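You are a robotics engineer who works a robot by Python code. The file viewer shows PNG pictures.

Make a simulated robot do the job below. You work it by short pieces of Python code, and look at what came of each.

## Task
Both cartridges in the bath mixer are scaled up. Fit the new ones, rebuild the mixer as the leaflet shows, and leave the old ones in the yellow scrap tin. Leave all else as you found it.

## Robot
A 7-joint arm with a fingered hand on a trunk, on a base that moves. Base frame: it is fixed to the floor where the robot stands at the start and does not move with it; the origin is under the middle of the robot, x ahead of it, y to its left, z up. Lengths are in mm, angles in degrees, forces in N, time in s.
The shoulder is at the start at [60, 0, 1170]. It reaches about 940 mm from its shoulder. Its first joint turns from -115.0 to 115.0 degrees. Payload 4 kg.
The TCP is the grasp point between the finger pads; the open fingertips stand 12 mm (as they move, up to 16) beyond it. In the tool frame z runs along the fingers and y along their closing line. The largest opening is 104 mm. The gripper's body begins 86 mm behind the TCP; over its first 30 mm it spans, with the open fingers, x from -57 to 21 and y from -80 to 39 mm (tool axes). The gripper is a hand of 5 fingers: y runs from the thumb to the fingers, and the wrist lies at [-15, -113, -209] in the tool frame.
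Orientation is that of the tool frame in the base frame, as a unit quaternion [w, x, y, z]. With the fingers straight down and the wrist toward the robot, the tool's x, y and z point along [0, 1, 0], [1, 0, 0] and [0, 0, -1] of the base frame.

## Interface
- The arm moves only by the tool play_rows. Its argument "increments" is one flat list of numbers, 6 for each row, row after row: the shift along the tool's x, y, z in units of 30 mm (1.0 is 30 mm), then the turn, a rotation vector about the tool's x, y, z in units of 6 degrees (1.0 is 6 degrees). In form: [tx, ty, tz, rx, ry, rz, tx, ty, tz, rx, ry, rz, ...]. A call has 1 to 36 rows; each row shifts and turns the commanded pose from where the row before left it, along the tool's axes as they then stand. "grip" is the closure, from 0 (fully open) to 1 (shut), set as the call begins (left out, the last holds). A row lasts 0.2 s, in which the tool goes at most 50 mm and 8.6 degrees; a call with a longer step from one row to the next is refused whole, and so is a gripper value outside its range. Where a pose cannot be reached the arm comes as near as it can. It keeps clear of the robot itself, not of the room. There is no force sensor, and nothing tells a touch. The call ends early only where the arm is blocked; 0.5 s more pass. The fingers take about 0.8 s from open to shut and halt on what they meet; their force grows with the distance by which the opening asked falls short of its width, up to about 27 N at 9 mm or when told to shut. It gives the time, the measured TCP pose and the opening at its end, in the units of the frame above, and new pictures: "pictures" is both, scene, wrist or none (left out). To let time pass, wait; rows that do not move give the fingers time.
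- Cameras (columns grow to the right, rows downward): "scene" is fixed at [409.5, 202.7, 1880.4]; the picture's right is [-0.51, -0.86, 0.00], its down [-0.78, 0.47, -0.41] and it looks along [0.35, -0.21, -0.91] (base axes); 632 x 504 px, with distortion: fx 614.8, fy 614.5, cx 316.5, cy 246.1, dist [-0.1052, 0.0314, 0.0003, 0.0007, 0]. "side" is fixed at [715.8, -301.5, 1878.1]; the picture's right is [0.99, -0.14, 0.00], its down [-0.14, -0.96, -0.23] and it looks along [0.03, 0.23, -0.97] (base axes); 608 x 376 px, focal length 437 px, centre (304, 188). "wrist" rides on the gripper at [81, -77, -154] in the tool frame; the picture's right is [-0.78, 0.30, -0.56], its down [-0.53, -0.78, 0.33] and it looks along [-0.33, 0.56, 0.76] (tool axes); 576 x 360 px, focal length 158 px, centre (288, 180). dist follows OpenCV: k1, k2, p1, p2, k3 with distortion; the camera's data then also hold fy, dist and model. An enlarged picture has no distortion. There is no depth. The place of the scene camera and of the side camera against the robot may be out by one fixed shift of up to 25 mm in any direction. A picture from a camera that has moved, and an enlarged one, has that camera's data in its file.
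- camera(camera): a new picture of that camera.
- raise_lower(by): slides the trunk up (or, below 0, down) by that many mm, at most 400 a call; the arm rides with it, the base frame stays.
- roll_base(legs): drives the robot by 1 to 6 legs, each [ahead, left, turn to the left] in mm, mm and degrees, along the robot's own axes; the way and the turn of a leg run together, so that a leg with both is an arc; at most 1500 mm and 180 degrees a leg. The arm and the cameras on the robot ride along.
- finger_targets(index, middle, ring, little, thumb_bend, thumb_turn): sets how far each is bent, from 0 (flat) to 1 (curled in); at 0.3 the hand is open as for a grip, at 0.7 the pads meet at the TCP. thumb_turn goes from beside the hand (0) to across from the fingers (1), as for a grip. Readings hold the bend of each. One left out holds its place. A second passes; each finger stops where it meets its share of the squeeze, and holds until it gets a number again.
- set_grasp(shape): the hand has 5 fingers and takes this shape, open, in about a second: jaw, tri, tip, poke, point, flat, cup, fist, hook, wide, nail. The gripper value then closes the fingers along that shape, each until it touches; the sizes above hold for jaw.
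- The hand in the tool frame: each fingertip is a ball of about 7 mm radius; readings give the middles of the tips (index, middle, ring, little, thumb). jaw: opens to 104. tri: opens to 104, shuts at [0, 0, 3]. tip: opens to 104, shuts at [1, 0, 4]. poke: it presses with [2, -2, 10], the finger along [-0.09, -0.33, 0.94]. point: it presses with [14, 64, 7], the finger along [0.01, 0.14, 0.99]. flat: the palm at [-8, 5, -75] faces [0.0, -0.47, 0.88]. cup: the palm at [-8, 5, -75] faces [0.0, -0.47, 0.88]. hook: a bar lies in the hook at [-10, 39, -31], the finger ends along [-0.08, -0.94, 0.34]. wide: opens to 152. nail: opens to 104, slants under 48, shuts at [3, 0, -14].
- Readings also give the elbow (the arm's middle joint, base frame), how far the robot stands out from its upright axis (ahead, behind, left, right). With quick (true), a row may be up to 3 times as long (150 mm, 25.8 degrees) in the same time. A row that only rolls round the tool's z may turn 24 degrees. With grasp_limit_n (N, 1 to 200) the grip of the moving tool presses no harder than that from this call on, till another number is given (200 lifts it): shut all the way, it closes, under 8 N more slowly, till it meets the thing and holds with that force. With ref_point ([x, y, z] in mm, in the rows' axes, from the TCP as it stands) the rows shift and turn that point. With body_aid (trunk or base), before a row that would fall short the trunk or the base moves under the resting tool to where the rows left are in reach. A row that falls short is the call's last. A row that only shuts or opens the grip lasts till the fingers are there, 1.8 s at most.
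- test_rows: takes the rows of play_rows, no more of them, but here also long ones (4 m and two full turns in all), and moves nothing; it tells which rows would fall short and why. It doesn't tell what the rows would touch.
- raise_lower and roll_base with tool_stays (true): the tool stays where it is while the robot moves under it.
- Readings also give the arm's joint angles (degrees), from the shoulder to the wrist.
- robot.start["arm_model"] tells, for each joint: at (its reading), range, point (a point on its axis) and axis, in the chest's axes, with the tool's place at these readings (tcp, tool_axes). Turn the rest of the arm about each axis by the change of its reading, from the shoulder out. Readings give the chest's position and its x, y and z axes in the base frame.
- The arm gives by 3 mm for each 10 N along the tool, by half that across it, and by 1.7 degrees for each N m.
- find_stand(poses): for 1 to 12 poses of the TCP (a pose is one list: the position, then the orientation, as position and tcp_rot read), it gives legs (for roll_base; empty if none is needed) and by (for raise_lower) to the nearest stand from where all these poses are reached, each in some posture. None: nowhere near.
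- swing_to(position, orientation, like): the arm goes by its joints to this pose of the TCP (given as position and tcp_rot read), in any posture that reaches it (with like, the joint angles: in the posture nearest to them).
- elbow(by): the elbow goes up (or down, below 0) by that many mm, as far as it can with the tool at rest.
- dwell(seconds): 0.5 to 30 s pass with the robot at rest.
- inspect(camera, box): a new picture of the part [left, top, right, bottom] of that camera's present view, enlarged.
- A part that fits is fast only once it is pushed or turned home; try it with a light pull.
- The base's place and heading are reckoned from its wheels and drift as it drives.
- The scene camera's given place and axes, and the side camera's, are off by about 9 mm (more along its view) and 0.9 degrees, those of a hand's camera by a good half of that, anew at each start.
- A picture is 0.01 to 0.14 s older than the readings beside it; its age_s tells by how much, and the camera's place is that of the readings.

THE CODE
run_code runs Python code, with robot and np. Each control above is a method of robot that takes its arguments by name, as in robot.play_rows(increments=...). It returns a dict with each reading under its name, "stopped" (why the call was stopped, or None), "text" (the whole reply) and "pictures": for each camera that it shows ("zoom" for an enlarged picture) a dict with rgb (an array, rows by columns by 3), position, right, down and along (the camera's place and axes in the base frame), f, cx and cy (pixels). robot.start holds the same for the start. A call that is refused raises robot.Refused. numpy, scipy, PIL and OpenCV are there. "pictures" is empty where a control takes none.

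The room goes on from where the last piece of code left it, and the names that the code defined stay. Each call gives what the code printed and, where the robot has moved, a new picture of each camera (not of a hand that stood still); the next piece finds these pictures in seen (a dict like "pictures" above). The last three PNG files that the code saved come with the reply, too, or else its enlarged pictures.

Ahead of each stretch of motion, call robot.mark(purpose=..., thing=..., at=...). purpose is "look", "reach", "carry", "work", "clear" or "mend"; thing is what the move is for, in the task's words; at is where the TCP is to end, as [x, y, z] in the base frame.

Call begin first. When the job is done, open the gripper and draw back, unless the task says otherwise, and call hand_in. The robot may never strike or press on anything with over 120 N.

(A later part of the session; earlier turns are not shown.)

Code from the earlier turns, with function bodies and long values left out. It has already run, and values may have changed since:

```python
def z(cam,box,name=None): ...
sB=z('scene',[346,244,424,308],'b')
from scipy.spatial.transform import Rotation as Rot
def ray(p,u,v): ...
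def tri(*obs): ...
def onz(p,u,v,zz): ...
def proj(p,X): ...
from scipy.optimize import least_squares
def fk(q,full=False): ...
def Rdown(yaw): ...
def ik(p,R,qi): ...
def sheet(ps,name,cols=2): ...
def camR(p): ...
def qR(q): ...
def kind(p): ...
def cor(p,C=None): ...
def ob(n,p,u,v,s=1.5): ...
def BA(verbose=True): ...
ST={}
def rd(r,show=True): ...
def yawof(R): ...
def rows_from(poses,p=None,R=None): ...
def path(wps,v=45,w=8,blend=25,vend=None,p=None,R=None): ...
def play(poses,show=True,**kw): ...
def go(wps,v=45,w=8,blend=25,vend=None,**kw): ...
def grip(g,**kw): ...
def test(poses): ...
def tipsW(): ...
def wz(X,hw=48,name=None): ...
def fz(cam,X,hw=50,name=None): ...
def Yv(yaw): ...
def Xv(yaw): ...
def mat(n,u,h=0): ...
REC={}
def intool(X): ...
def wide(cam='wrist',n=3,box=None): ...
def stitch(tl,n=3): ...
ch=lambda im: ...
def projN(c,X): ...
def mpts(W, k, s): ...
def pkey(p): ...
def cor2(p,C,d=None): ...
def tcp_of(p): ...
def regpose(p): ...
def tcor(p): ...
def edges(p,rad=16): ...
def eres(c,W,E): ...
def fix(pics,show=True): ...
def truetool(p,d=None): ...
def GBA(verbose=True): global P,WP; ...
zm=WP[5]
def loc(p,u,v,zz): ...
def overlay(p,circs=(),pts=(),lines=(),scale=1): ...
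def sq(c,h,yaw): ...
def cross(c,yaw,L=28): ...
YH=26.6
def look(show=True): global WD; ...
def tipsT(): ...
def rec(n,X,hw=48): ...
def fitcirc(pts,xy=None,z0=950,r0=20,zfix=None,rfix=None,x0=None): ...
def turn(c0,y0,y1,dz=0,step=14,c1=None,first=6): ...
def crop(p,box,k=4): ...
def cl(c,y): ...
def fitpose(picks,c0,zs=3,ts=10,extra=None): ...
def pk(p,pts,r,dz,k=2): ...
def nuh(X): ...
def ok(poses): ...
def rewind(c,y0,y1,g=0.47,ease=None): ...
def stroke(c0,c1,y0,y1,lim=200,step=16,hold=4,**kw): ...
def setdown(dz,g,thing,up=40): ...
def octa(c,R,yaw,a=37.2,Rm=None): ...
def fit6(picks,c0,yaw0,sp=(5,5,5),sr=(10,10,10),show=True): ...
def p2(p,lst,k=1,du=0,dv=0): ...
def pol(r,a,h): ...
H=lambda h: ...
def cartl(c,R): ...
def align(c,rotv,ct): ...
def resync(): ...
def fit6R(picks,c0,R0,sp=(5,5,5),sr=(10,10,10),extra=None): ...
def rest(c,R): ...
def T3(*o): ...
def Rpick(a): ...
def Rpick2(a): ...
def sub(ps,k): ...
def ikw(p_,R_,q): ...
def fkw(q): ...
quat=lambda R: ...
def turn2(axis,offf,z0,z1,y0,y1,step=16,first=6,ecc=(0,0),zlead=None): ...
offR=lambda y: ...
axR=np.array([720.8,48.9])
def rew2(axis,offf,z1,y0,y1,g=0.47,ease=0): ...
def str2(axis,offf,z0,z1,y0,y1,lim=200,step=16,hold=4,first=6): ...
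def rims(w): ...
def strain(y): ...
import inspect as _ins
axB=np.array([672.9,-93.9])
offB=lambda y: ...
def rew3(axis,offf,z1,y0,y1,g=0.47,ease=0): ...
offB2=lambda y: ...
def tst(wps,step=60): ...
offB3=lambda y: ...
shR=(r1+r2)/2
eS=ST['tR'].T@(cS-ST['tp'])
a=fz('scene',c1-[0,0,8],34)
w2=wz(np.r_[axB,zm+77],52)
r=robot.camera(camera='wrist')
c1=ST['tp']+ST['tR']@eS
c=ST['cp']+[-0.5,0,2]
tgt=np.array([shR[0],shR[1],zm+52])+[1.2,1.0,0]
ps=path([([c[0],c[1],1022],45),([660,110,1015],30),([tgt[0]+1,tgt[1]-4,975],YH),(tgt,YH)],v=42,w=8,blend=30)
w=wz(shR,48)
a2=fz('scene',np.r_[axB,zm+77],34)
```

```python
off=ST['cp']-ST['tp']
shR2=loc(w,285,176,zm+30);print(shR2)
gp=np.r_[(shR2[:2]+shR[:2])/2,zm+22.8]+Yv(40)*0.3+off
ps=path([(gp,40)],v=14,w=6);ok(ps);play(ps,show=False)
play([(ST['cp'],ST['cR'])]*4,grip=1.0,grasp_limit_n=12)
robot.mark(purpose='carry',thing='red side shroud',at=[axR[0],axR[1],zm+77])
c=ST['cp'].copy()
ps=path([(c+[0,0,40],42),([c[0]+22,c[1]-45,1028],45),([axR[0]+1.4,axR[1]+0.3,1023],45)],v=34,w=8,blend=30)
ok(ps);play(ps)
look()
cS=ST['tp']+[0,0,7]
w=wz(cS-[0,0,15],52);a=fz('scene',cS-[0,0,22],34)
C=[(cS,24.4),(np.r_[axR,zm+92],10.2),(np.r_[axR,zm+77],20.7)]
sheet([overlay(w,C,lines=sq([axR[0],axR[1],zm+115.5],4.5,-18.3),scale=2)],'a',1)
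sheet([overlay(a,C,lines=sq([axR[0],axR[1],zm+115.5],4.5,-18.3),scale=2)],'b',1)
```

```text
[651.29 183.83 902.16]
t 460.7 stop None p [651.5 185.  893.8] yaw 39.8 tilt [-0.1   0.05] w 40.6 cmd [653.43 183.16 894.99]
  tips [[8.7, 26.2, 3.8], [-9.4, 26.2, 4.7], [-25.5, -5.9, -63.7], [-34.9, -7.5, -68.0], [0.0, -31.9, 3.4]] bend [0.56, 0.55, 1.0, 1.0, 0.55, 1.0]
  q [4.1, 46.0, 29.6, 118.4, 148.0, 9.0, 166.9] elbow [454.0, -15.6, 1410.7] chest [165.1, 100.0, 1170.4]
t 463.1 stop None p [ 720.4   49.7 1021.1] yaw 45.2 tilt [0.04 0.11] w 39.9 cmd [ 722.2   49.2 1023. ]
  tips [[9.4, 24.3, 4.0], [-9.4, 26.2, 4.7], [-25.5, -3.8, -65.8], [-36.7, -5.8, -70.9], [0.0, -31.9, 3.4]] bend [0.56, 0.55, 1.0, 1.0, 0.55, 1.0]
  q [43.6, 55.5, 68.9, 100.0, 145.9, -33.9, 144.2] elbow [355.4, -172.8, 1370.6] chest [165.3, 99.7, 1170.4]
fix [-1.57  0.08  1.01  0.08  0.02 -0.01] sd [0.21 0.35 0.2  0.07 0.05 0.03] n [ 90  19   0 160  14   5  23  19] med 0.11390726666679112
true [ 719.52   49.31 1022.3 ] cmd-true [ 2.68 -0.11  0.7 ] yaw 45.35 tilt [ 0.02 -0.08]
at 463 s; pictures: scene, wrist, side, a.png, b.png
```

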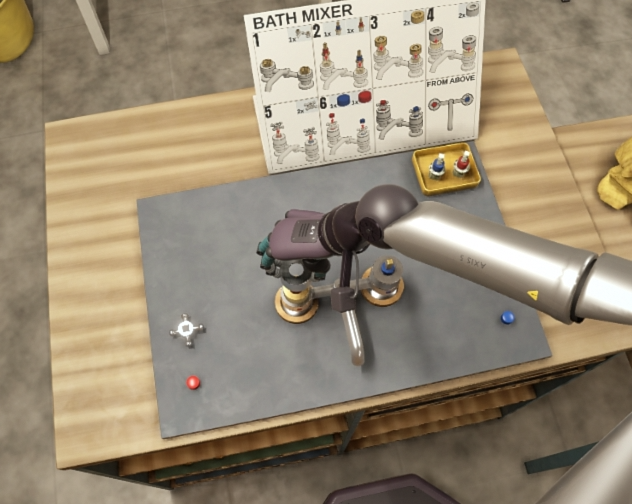

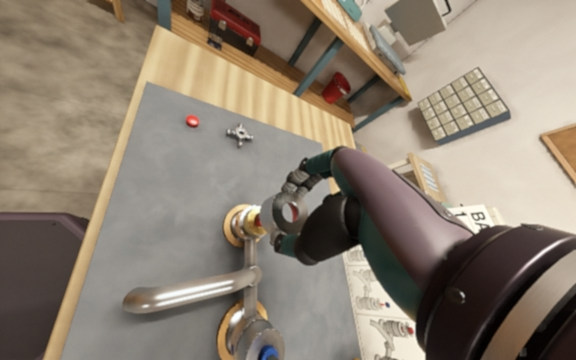

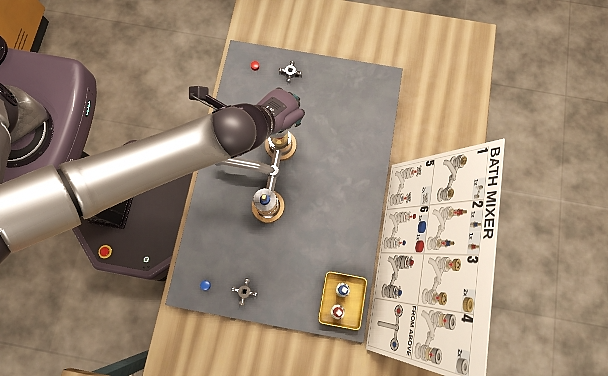

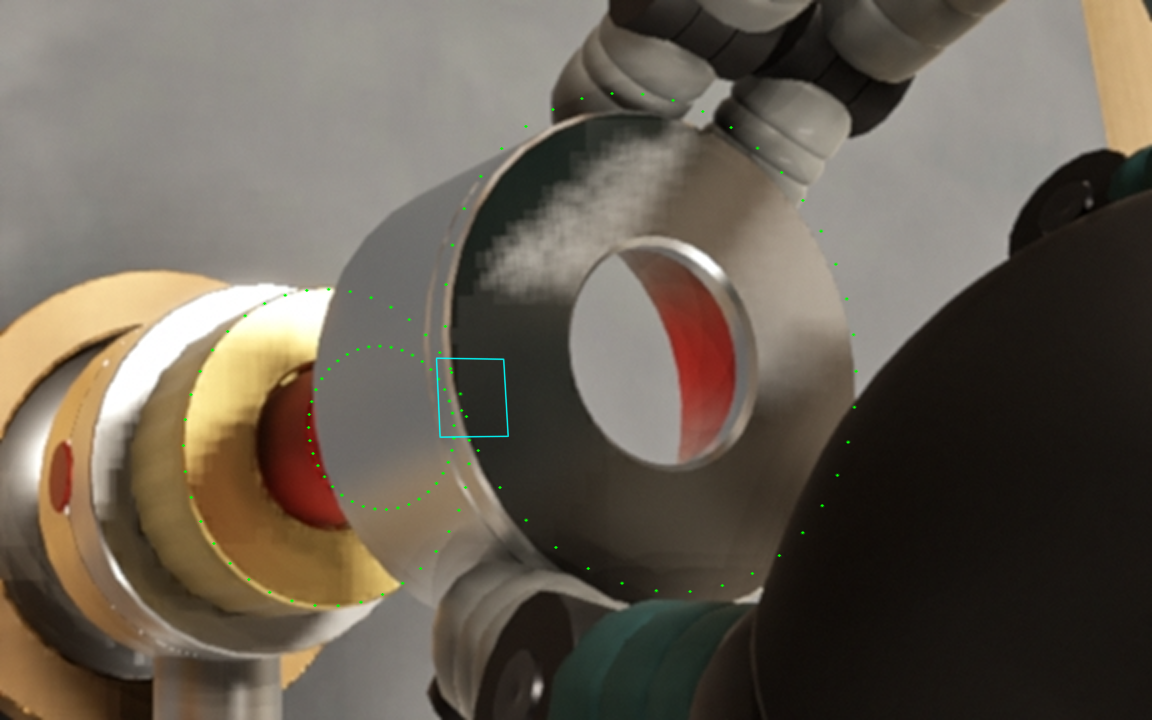

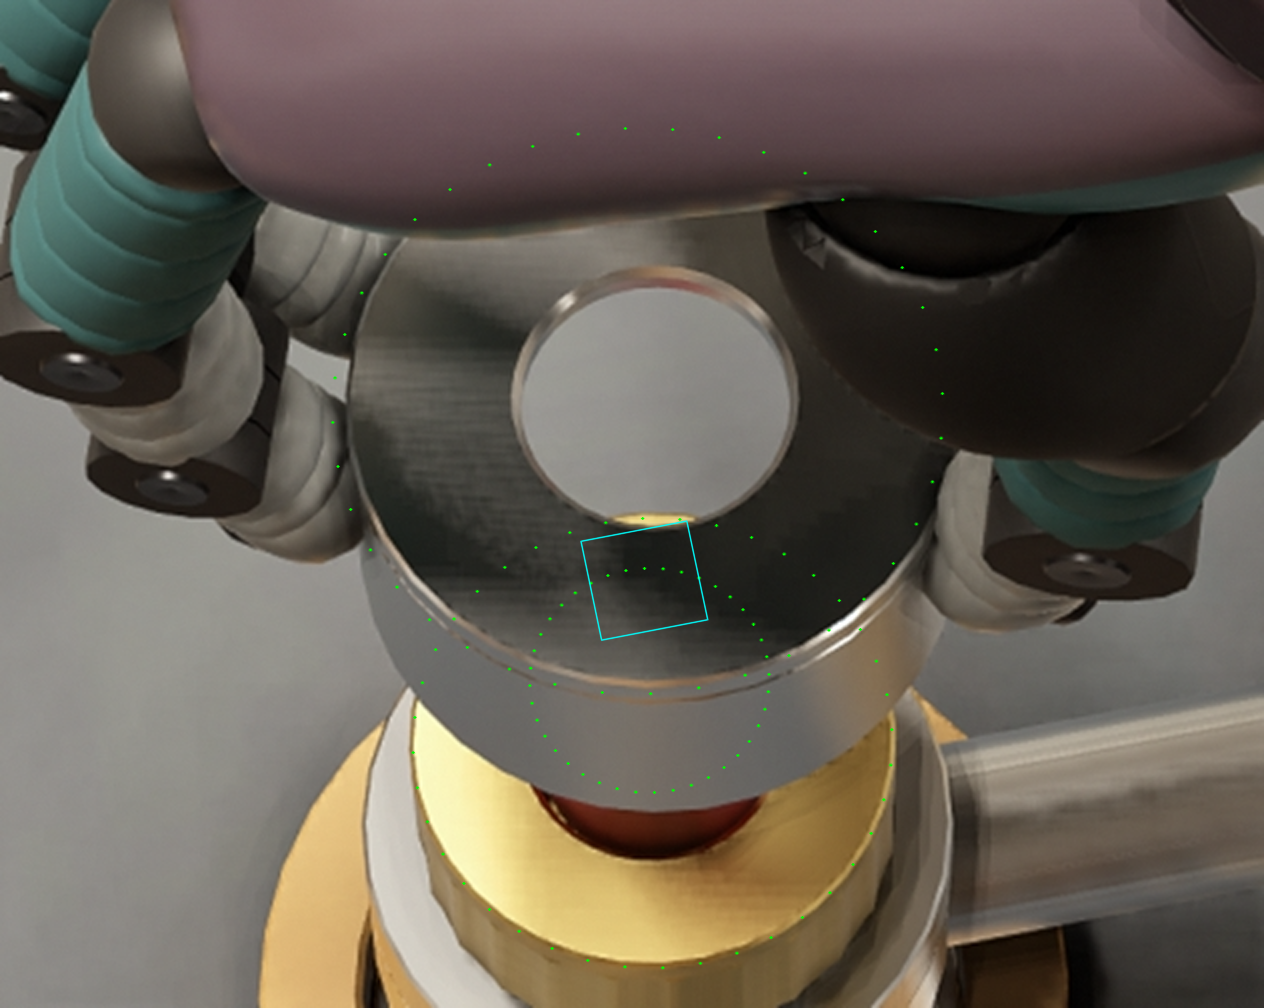

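```python
wo=[(625,113),(690,126),(770,172),(820,245),(850,330),(854,390),(760,590),(640,602),(570,575),(500,500),(462,420),(450,330),(460,240),(495,175),(550,128)]
so=[(400,243),(365,310),(352,400),(368,490),(420,575),(500,643),(580,673),(660,680),(760,664),(850,618),(915,550),(945,470)]
cS,RS=fitpose(pk(w,wo,24.4,0)+pk(a,so,24.4,0),cS,zs=3)
eS=ST['tR'].T@(cS-ST['tp'])
assert np.linalg.norm(cS[:2]-axR)<4
cp,cR=align(cS,[0,0,0],[axR[0]+0.2,axR[1],zm+84.8])
ps=path([(np.r_[cp[:2],ST['cp'][2]-12],None),(cp,None)],v=18,blend=6,vend=6)+[(cp-[0,0,2.2],ST['cR'])]*2
ok(ps);play(ps)
look()
c1=ST['tp']+ST['tR']@eS;print(c1,c1[2]-zm)
w=wz(c1-[0,0,8],52);a=fz('scene',c1-[0,0,8],34)
C=[(np.r_[axR,zm+84.7],24.4),(np.r_[axR,zm+92],10.2)]
sheet([overlay(w,C,lines=sq([axR[0],axR[1],zm+115.5],4.5,-18.3)),overlay(a,C,lines=sq([axR[0],axR[1],zm+115.5],4.5,-18.3)),REC['shrR']['w']],'a',2)
```

```text
centre [ 720.04   47.48 1027.95] h 155.8 in tool [-1.66 -0.93 -5.66] tilt [0.57 0.15] axis in tool (deg) [-0.55 -0.23] sd [0.2  0.08 0.34 0.54 0.4 ] res [-0.16 -0.35  0.36 -0.03 -0.   -0.28  0.29 -0.32  0.04 -0.08  0.05 -0.06
  0.42  0.39  0.35  0.23  0.13 -0.18 -0.24 -0.39 -0.12 -0.13 -0.22 -0.05
  0.14  0.21 -0.32]
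t 464.5 stop None p [721.7  52.1 949.8] yaw 45.2 tilt [0. 0.] w 40.2 cmd [723.16  50.62 949.81]
  tips [[9.4, 24.3, 4.0], [-9.4, 26.2, 4.7], [-25.5, -3.8, -65.8], [-36.7, -5.8, -70.9], [0.0, -31.9, 3.4]] bend [0.56, 0.56, 1.0, 1.0, 0.55, 1.0]
  q [39.4, 61.5, 61.0, 100.4, 141.4, -25.9, 143.7] elbow [385.7, -178.0, 1337.1] chest [164.9, 99.7, 1170.5]
fix [ 0.45 -0.7  -0.06  0.05 -0.03  0.08] sd [0.12 0.21 0.14 0.05 0.04 0.02] n [ 83  16   0 160   3   5  23  12] med 0.10731356431048858
true [721.56  50.77 950.49] cmd-true [ 1.6  -0.14 -0.68] yaw 45.36 tilt [-0.04 -0.06]
[722.08  48.94 956.15] 83.98455842369606
at 465 s; pictures: scene, wrist, side, a.png
```

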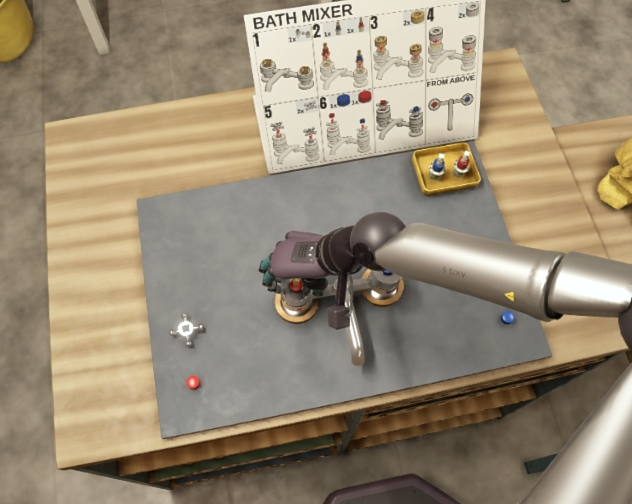

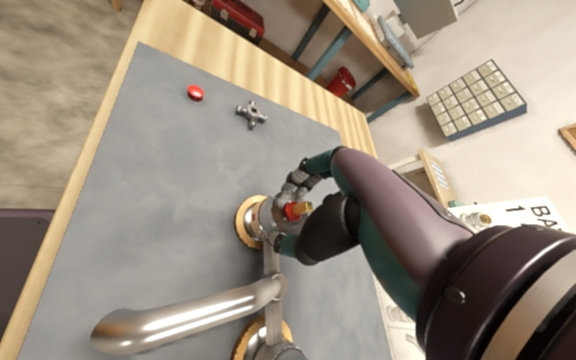

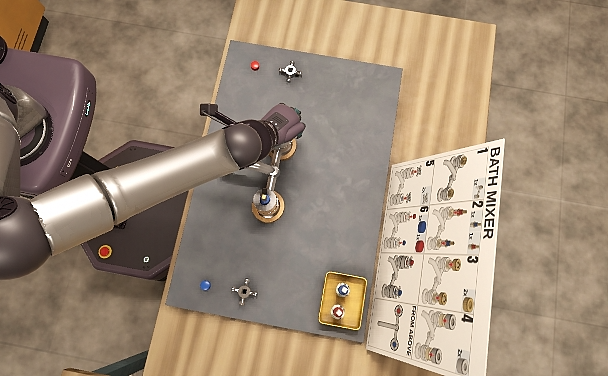

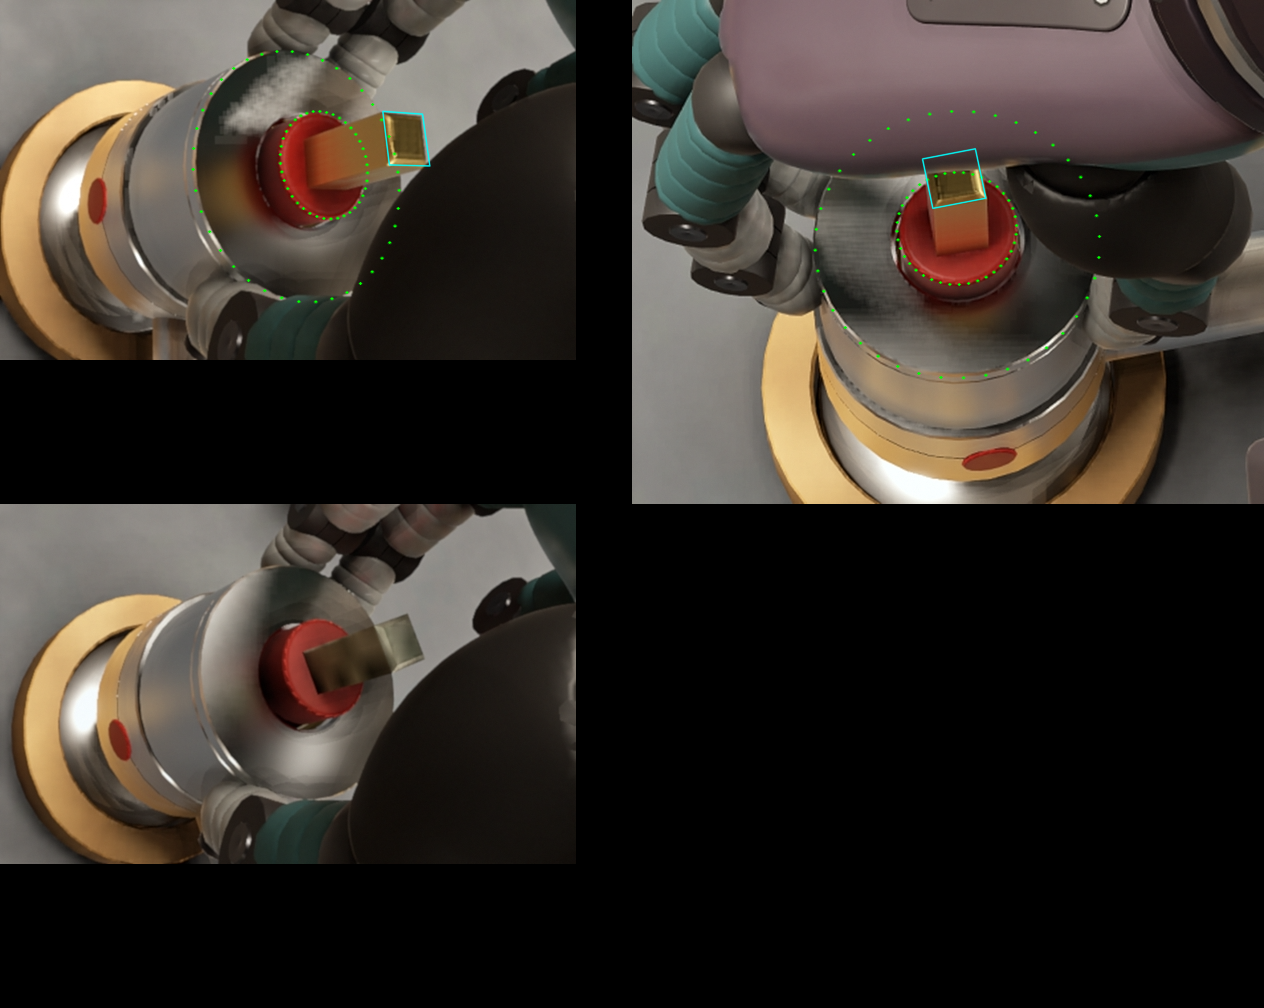

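```python
haR=np.array([767.,235,zm+19.3])
a=fz('scene',haR,28);b=fz('side',haR,22)
sheet([overlay(a,[(haR,13)],[haR],cross(haR,-18.4)+sq(haR,5,-18.4),scale=2)],'a',1)
sheet([overlay(b,[(haR,13)],[haR],cross(haR,-18.4)+sq(haR,5,-18.4),scale=2)],'b',1)
c=ST['cp']
for y in (26.6,116.6):
    tst([(c,45),(c+[0,0,68],45),([760,210,1000],y),([767,235,zm+45],y),([767,235,zm+13],y),([767,235,960],y),([735,110,1015],y),([721,49,1012],y),([721,49,975],y),([721,49,1020],y),([640,-200,1020],y),([599,-276,960],y),([599,-276,885],y),([599,-276,960],y),([673,-94,1015],y),([673,-94,975],y),([673,-94,1020],y),([515,-250,960],y),([515,-250,883],y),([515,-250,960],y),([673,-94,1020],y),([682,264,1020],y),([682,264,883],y),([682,264,950],y),([721,49,1020],y)],45)
```

```text
24 would fall short: row 3, 4, 5, 21, 22, 23, 24 (row 3: joint 5, 7 at its end (1 is at the shoulder); short by 33.0 mm and 1.0 degrees; another posture of the arm reaches the last pose; with body_aid the robot looks for a place from which the rows are in reach)
25 every row is in reach
at 465 s; pictures: scene, wrist, side, a.png, b.png
```

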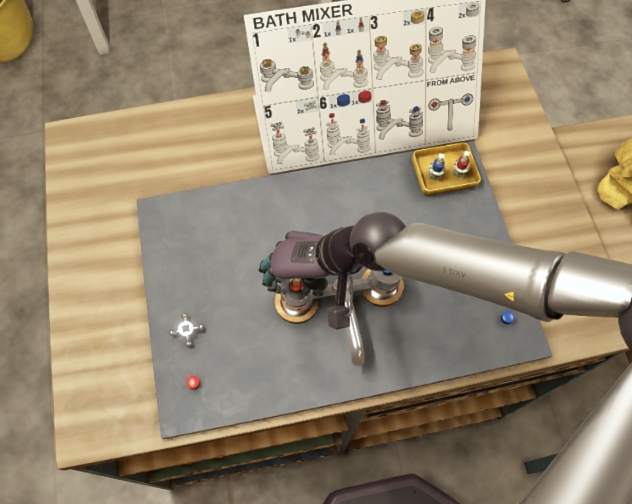

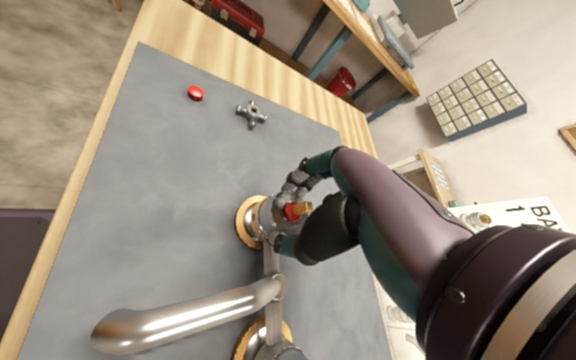

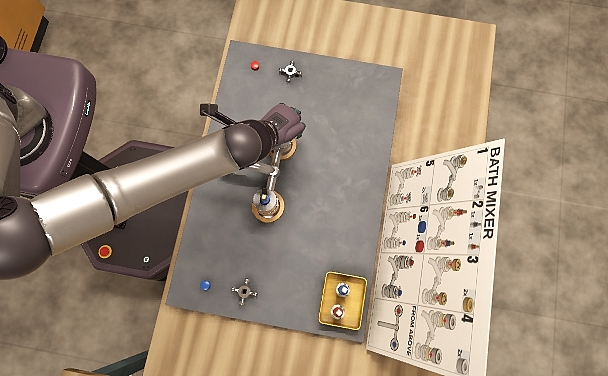

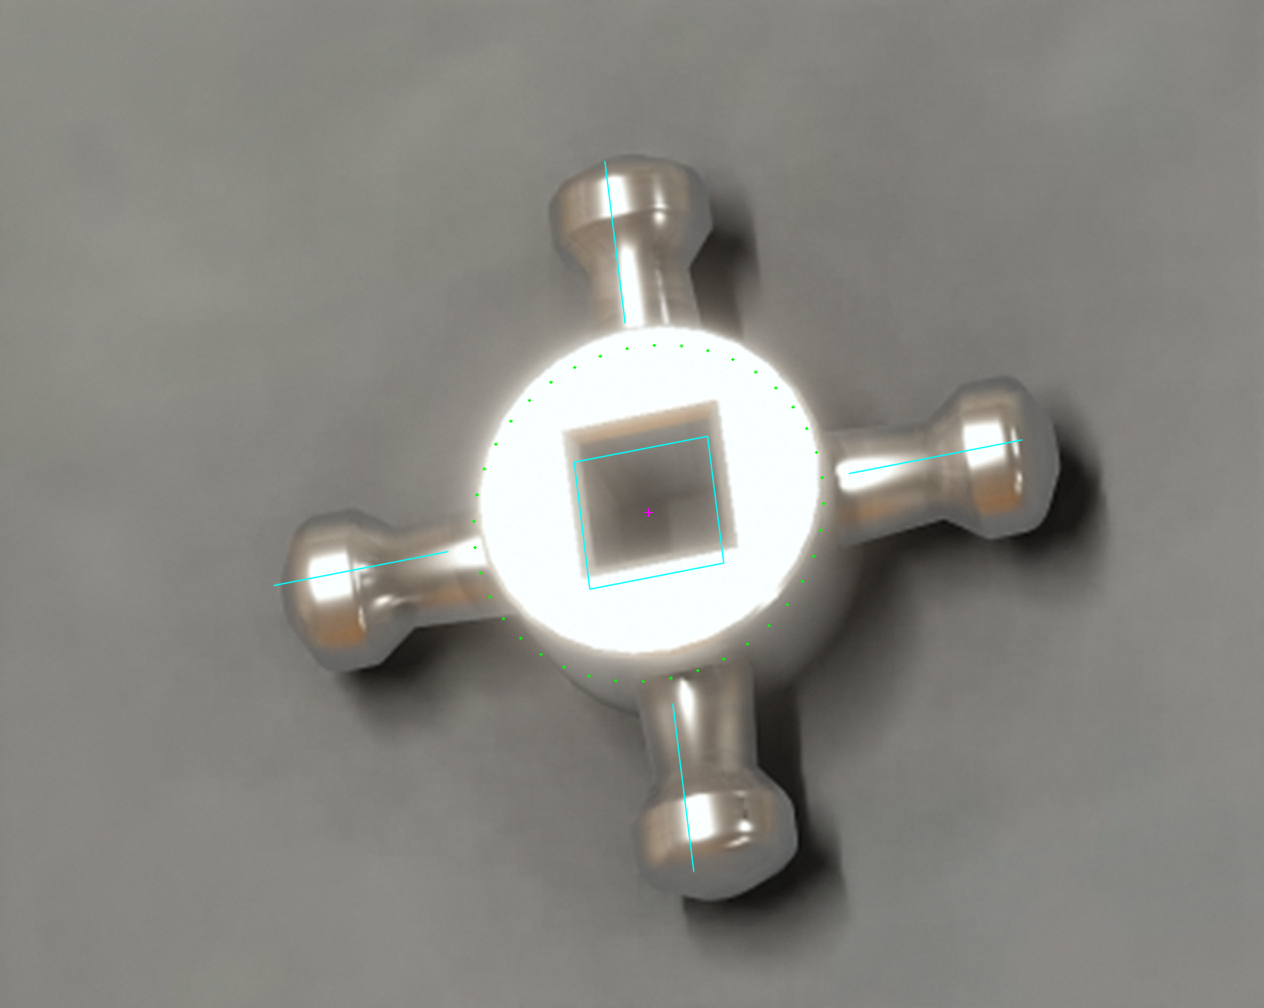

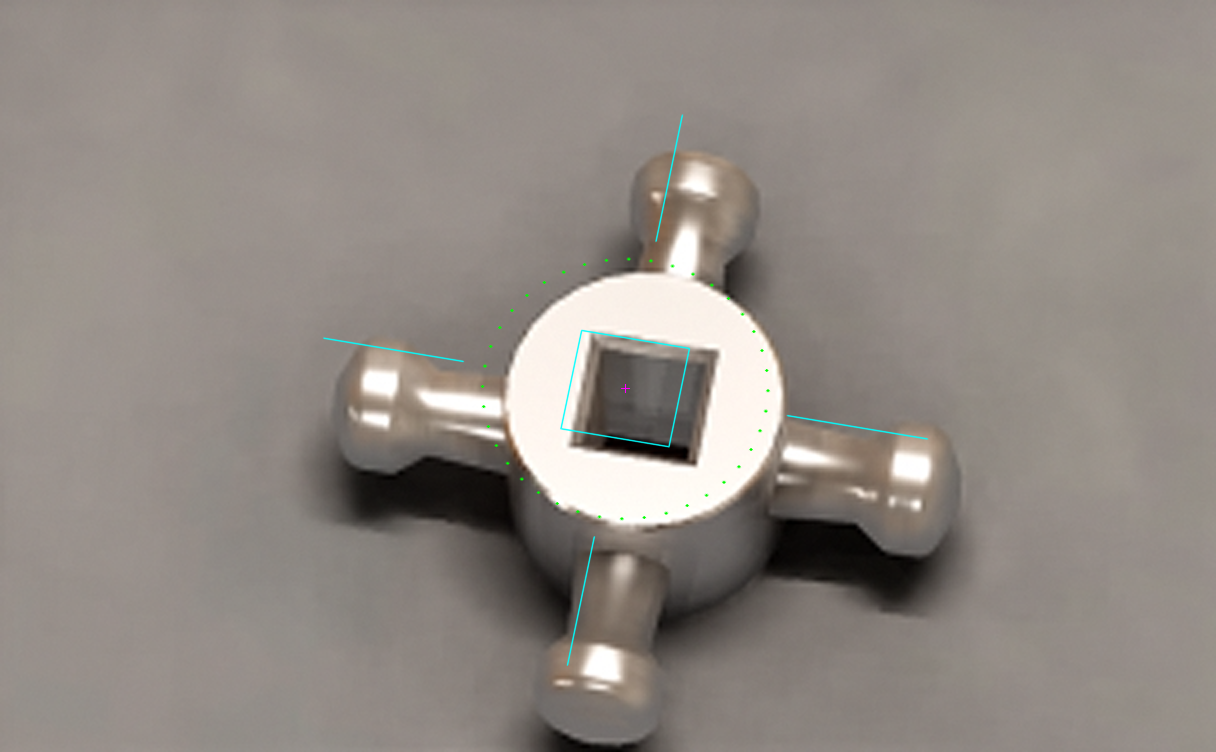

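```python
L2=lambda p,u,v,zz:loc(p,u/2,v/2,zz)
def hyaw(p,ends,zz):
    P=[L2(p,u,v,zz) for u,v in ends]
    ys=[(np.degrees(np.arctan2(*(P[i]-P[i+1])[1::-1]))+18.4+45)%90-45-18.4 for i in (0,2)]
    return np.mean(P,0),np.round(ys,1)
print(hyaw(a,[(631,212),(718,830),(348,590),(995,458)],zm+12.5),hyaw(b,[(695,205),(602,690),(385,408),(910,490)],zm+12.5))
h1=L2(a,650,489,zm+19.3);h2=L2(b,644,398,zm+19.3);print(h1,h2);haR=(h1+h2)/2
Y2=116.6
robot.mark(purpose='clear',thing='red side shroud',at=[722,51,1015])
c=ST['cp']+[-0.5,0,2]
play([(c,ST['cR'])]*3,grip=0.33,show=False)
robot.mark(purpose='reach',thing='red side handle',at=[haR[0],haR[1],zm+14])
tgt=np.array([haR[0],haR[1],zm+50])+[1.0,0,0]
ps=path([([c[0],c[1],1020],55),([755,195,1000],105),(tgt,Y2)],v=42,w=8,blend=30)
ok(ps);play(ps,show=False)
rd(robot.set_grasp(shape='tip'))
look()
w=wz(haR,40)
a=fz('scene',haR,28)
sheet([overlay(w,[(haR,13)],[haR],cross(haR-[0,0,6.5],-18.4)+sq(haR,5.7,-18.4),scale=2)],'a',1)
```

```text
(array([767.83, 233.89, 884.66]), array([-17.6, -17.8])) (array([768.63, 232.41, 884.66]), array([-17.6, -17.7]))
[768.5  234.12 891.46] [768.64 233.72 891.46]
t 469.7 stop None p [766.7 236.  919.6] yaw 116.7 tilt [-0.2  -0.16] w 91.9 cmd [769.57 233.92 922.16]
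  tips [[-0.3, 58.4, 1.7], [-9.2, -3.9, -45.6], [-24.5, -7.1, -56.3], [-35.7, -9.2, -63.0], [0.3, -58.4, 1.1]] bend [0.3, 0.92, 0.95, 0.96, 0.35, 0.98]
  q [4.0, 86.5, 75.9, 57.8, 138.1, -77.6, 89.7] elbow [544.7, -53.0, 1193.5] chest [166.2, 101.2, 1170.9]
fix [ 0.82  0.37 -0.7  -0.02  0.17  0.17] sd [0.15 0.14 0.11 0.08 0.05 0.04] n [ 60   0   0 114   0   0  21   0] med 0.08108233942217935
true [767.1  234.79 921.05] cmd-true [ 2.47 -0.87  1.12] yaw 117.00 tilt [-0.11  0.  ]
at 478 s; pictures: scene, wrist, side, a.png
```

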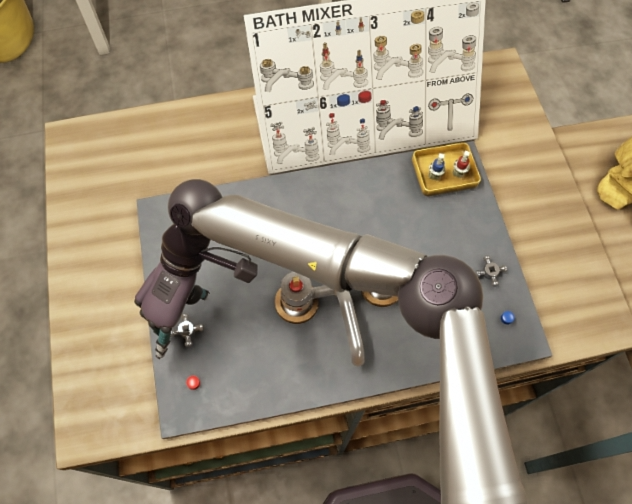

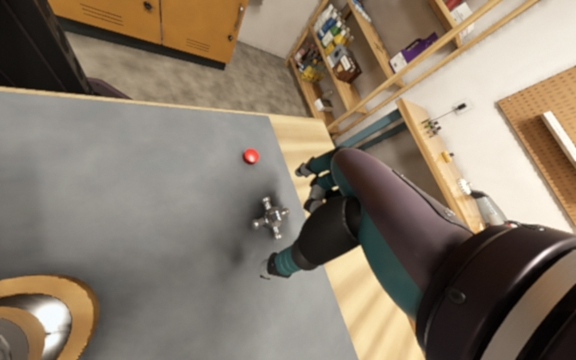

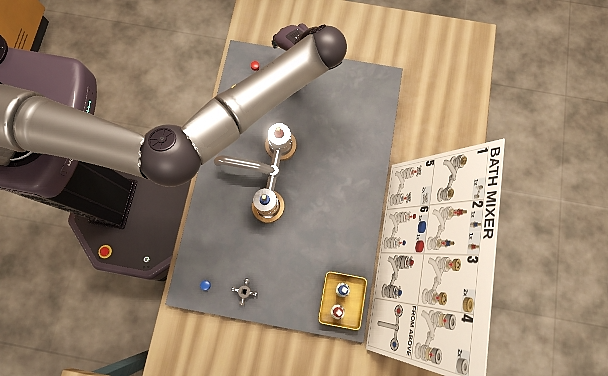

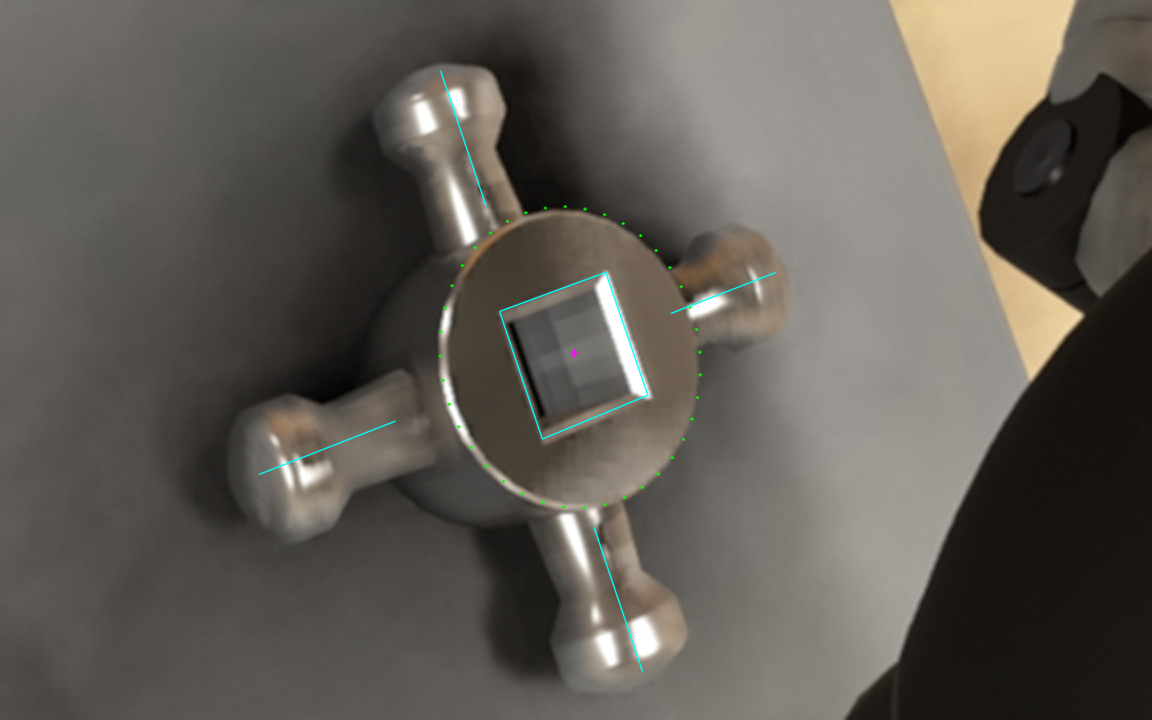

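```python
off=ST['cp']-ST['tp']
gp=np.r_[haR[:2],zm+14.0]+off
ps=path([(np.r_[gp[:2],gp[2]+22],117.0),(gp,117.0)],v=12,blend=6,vend=8);ok(ps);play(ps,grip=0.55,show=False)
look()
w0=wz(haR,40)
d=haR-ST['tp'];print('hub in tool',ST['tR'].T@d)
assert abs((ST['tR'].T@d)[0])<1.2
play([(ST['cp'],ST['cR'])]*4,grip=1.0,grasp_limit_n=18)
look()
w=wz(haR,40)
sheet([overlay(w,[(haR,13)],[haR],cross(haR-[0,0,7.5],-17.7)+sq(haR,5.8,-17.7),scale=2)],'a',1)
```

```text
fix [ 0.34  0.59 -0.66 -0.04  0.15  0.11] sd [0.15 0.09 0.09 0.07 0.04 0.05] n [57  0  0 88  0  0 15  0] med 0.12052774416926283
true [769.25 234.24 884.97] cmd-true [ 1.79 -1.2   2.31] yaw 117.52 tilt [-0.15  0.09]
hub in tool [ 0.77  0.02 -6.49]
t 484.4 stop None p [768.6 233.7 885.7] yaw 117.3 tilt [-0.25  0.06] w 17.4 cmd [771.04 233.04 887.28]
  tips [[8.8, 15.1, 4.5], [-8.8, -2.2, -58.3], [-25.6, -5.5, -64.6], [-37.7, -5.8, -70.0], [3.3, -19.4, 2.7]] bend [0.63, 1.0, 1.0, 1.0, 0.62, 0.99]
  q [3.0, 89.7, 74.5, 55.7, 136.9, -76.3, 87.1] elbow [544.8, -45.4, 1175.5] chest [166.2, 101.1, 1170.9]
fix [ 0.07  0.49 -0.63 -0.03  0.16  0.12] sd [0.15 0.09 0.09 0.07 0.04 0.05] n [57  0  0 88  0  0 15  0] med 0.11770821747473237
true [768.67 233.71 885.32] cmd-true [ 2.38 -0.66  1.96] yaw 117.52 tilt [-0.15  0.04]
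at 484 s; pictures: scene, wrist, side, a.png
```

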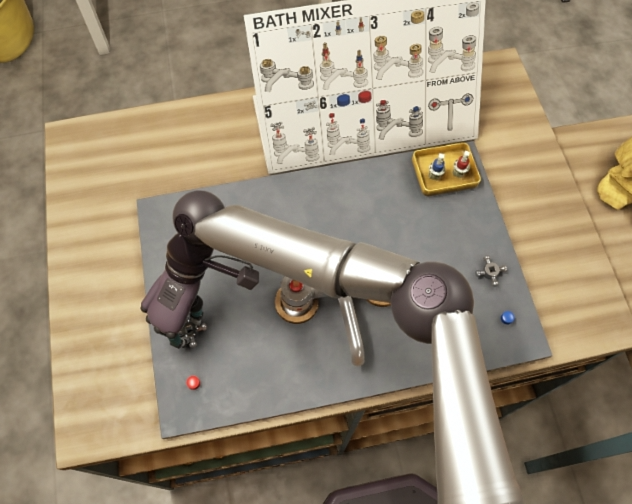

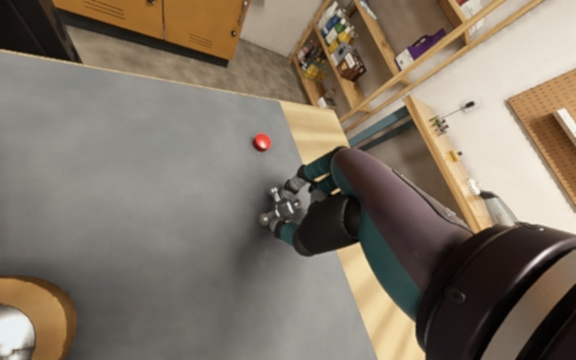

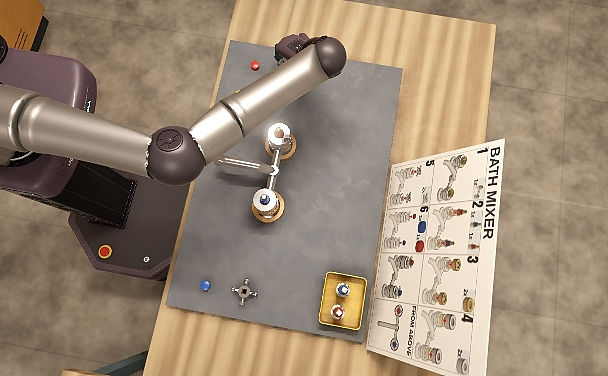

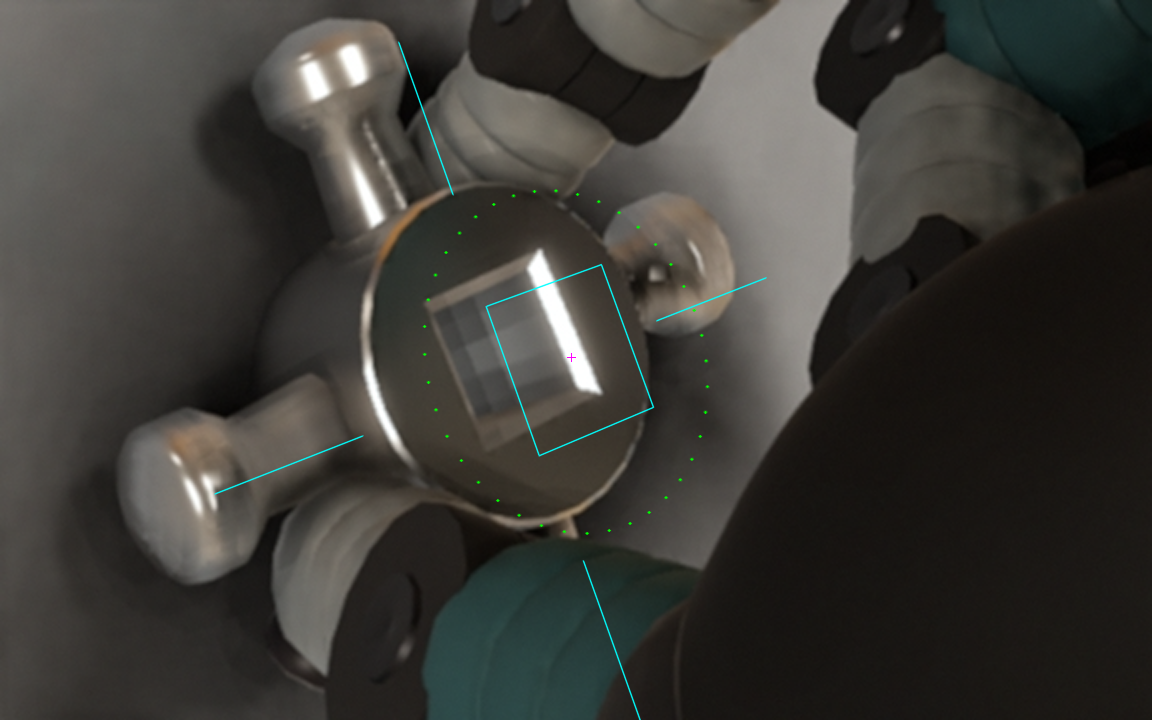

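```python
sheet([overlay(w0,[(haR,13)],[haR],cross(haR-[0,0,7.5],-17.7)+sq(haR,5.8,-17.7),scale=2)],'a',1)
a=fz('scene',haR,24)
sheet([overlay(a,[(haR,13)],[haR],cross(haR-[0,0,7.5],-17.7)+sq(haR,5.8,-17.7),scale=2)],'b',1)
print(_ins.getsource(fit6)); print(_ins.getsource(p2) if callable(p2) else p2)
```

```text
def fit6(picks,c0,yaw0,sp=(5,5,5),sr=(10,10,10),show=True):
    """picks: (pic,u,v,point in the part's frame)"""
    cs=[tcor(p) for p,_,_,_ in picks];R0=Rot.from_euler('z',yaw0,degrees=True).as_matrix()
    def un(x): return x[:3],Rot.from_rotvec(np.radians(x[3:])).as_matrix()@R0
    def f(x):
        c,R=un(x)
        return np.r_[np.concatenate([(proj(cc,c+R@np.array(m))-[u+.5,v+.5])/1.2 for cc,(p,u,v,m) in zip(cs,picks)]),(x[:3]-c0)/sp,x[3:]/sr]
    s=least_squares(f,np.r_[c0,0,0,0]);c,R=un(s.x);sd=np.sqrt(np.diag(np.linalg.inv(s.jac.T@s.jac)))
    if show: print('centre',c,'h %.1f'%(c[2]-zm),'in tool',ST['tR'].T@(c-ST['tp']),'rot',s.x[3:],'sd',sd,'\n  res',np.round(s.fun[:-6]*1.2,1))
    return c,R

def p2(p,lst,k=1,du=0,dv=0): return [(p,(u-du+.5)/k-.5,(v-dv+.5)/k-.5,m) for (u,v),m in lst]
at 484 s; pictures: a.png, b.png
```

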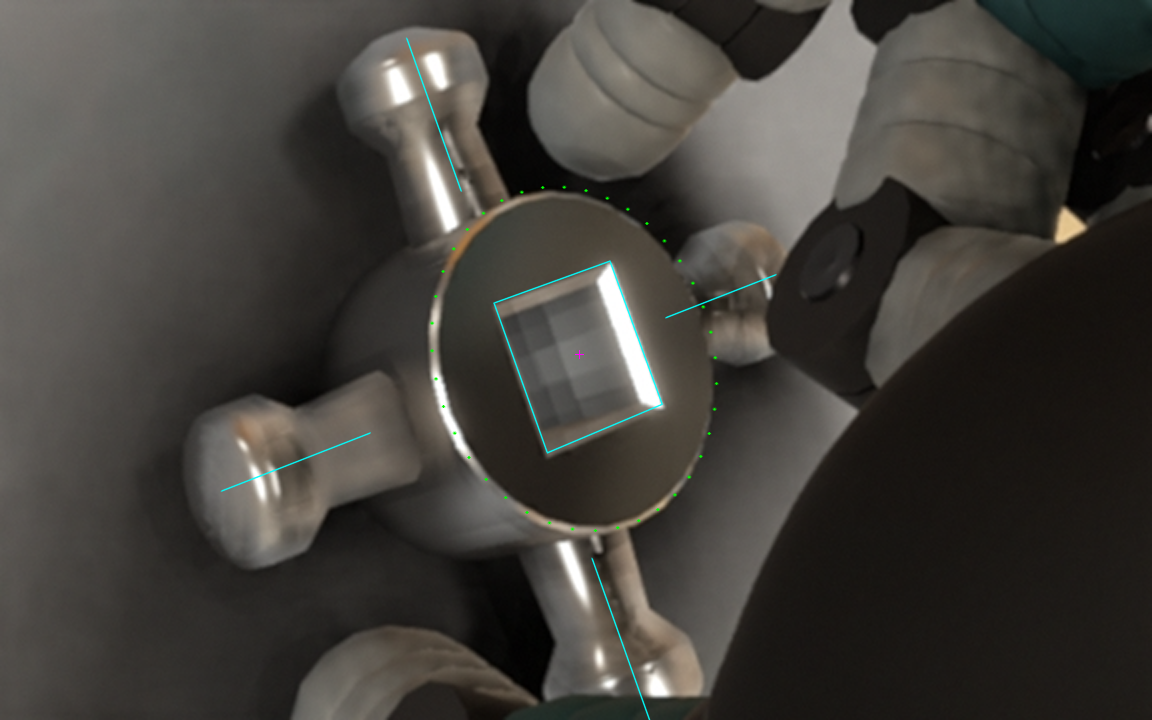

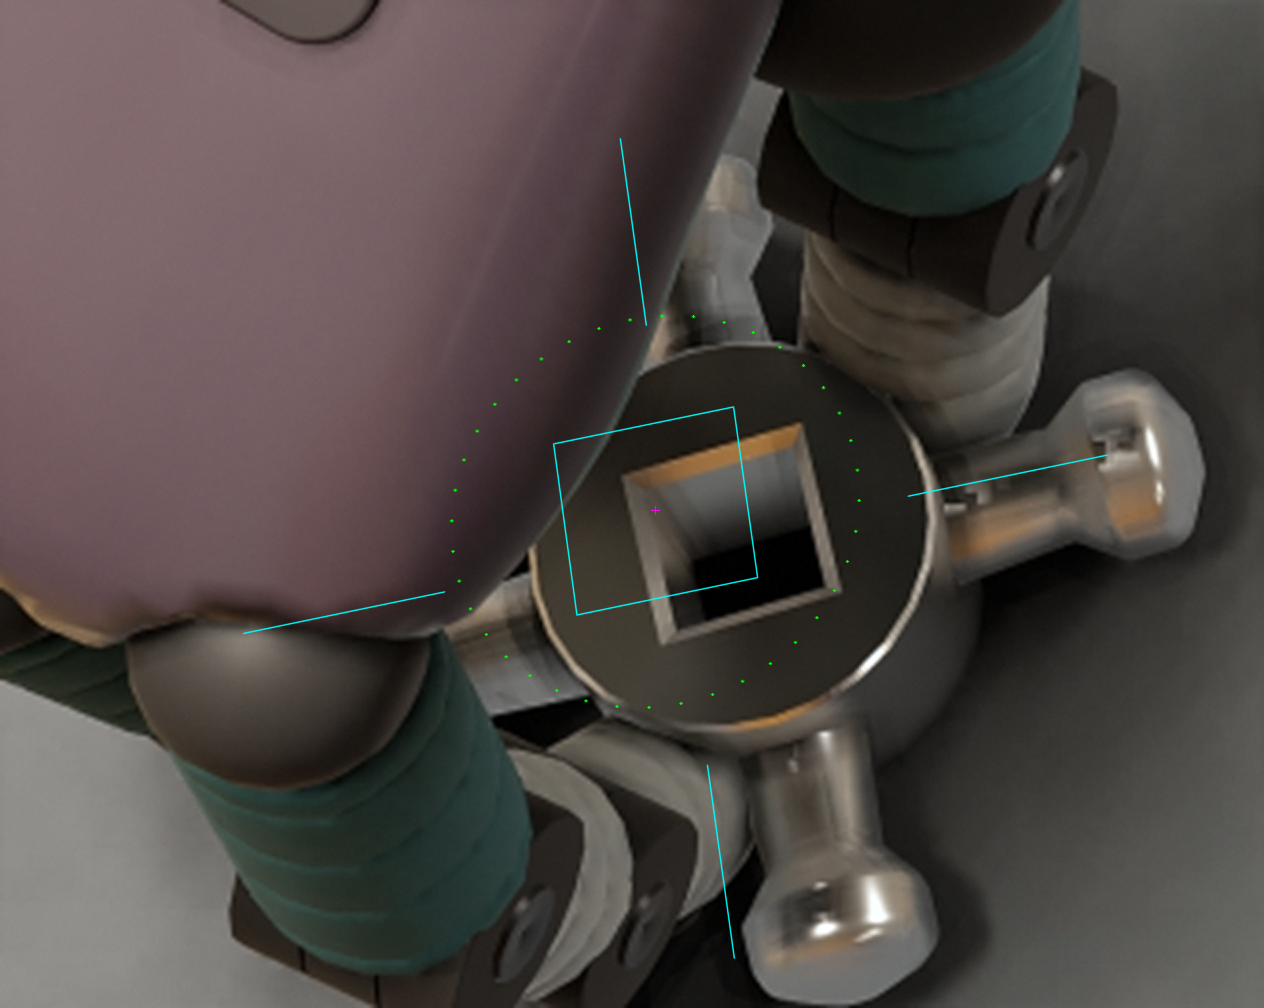

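```python
def corr(p,pts,c,yaw,r,dz,ph,k=2):
    out=[]
    for u,v in pts:
        X=loc(p,(u+.5)/k-.5,(v+.5)/k-.5,c[2]+dz)-c;an=np.degrees(np.arctan2(X[1],X[0]))-yaw-ph
        an=np.radians(np.round(an/90)*90+ph);out.append(((u,v),[r*np.cos(an),r*np.sin(an),dz]))
    return p2(p,out,k)
kn=[(413,92),(257,482),(735,293)]
def fk(x): return np.concatenate([proj(tcor(p),haR+Rot.from_euler('z',-17.7,degrees=True).apply(m))-[u+.5,v+.5] for p,u,v,m in corr(w0,kn,haR,-17.7,x[0],x[1],0)])
s=least_squares(fk,[25,-9]);KR,KZ=s.x;print(s.x,s.fun)
def fith(views,yaw0,z0,sp=(5,5,3),sr=(8,8,8)):
    p,cs,ks=views[0];c=np.mean([loc(p,u/2,v/2,z0) for u,v in cs],0);pk_=[]
    for p,cs,ks in views: pk_+=corr(p,cs,c,yaw0,5.8*2**.5,0,45)+corr(p,ks,c,yaw0,KR,KZ,0)
    return fit6(pk_,c,yaw0,sp,sr)
cH,RH=fith([(w,[(425,303),(541,249),(603,393),(486,452)],[(329,84),(192,496),(668,264)]),(a,[(622,474),(802,423),(842,591),(664,645)],[(1127,464),(840,925)])],-17.7,zm+19.3)
eH=ST['tR'].T@(cH-ST['tp']);RHt=ST['tR'].T@RH
```

```text
[24.11 -9.12] [-0.41 -1.69 -0.14 -3.01 -1.56 -1.14]
centre [764.92 230.21 891.32] h 19.2 in tool [ 4.95 -1.38 -5.98] rot [ 0.06 -0.43  4.52] sd [0.07 0.07 0.16 0.45 0.56 0.22] 
  res [-1.4 -0.6 -1.7 -0.4 -1.9 -2.2 -0.2 -1.6 -0.8  0.8  0.7 -0.6 -1.5 -0.9
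  1.2 -1.  -0.  -0.6 -0.7 -0.8 -0.8 -2.4 -2.2  1.2 -1.5 -2.6]
at 484 s; pictures: none, as the robot has not moved
```

```python
robot.mark(purpose='carry',thing='red side handle',at=[axR[0],axR[1],zm+104])
cp,cR=align(cH,[0,0,5.1],[axR[0],axR[1],zm+142.5])
cp=cp+[-0.3,0.3,-0.8]
c=ST['cp'].copy()
ps=path([(c+[0,0,45],None),([cp[0]+18,cp[1]+70,1020],cR),(cp+[0,0,6],cR),(cp,cR)],v=30,w=6,blend=30,vend=7)
ok(ps);play(ps)
look()
c1=ST['tp']+ST['tR']@eH;R1=ST['tR']@RHt;y1=np.degrees(np.arctan2(R1[1,0],R1[0,0]));print(c1,c1[2]-zm,y1)
w=wz(c1-[0,0,14],40);a=fz('scene',c1-[0,0,14],26)
st=np.r_[axR,zm+115.5]
ov=lambda p:overlay(p,[(np.r_[axR,zm+84.7],24.4),(np.r_[axR,zm+92],10.2)],[],cross(c1+[0,0,KZ],y1)+sq(c1,5.8,y1)+sq(st,4.5,-18.3)+sq(np.r_[axR,zm+92],4.5,-18.3),scale=2)
sheet([ov(w)],'a',1);sheet([ov(a)],'b',1)
```

```text
t 487.3 stop None p [ 726.5   53.3 1008.6] yaw 112.1 tilt [0.11 0.02] w 16.9 cmd [ 726.92   51.68 1009.83]
  tips [[0.5, 16.2, 4.5], [-8.7, -3.3, -59.1], [-25.6, -5.5, -64.6], [-37.0, -6.6, -70.4], [0.4, -17.8, 3.4]] bend [0.62, 1.0, 1.0, 1.0, 0.62, 1.0]
  q [28.6, 78.0, 80.8, 69.0, 141.6, -87.6, 86.3] elbow [454.0, -169.4, 1244.7] chest [165.3, 100.2, 1170.1]
fix [0.22 1.49 0.52 0.12 0.09 0.06] sd [0.25 0.24 0.16 0.06 0.05 0.04] n [111  53   0  71   7   5  18  18] med 0.11210021120956237
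true [ 725.58   51.13 1009.  ] cmd-true [1.33 0.55 0.83] yaw 112.29 tilt [0.21 0.04]
[ 721.53   47.96 1014.98] 142.8149297446571 -18.412808484369307
at 487 s; pictures: scene, wrist, side, a.png, b.png
```

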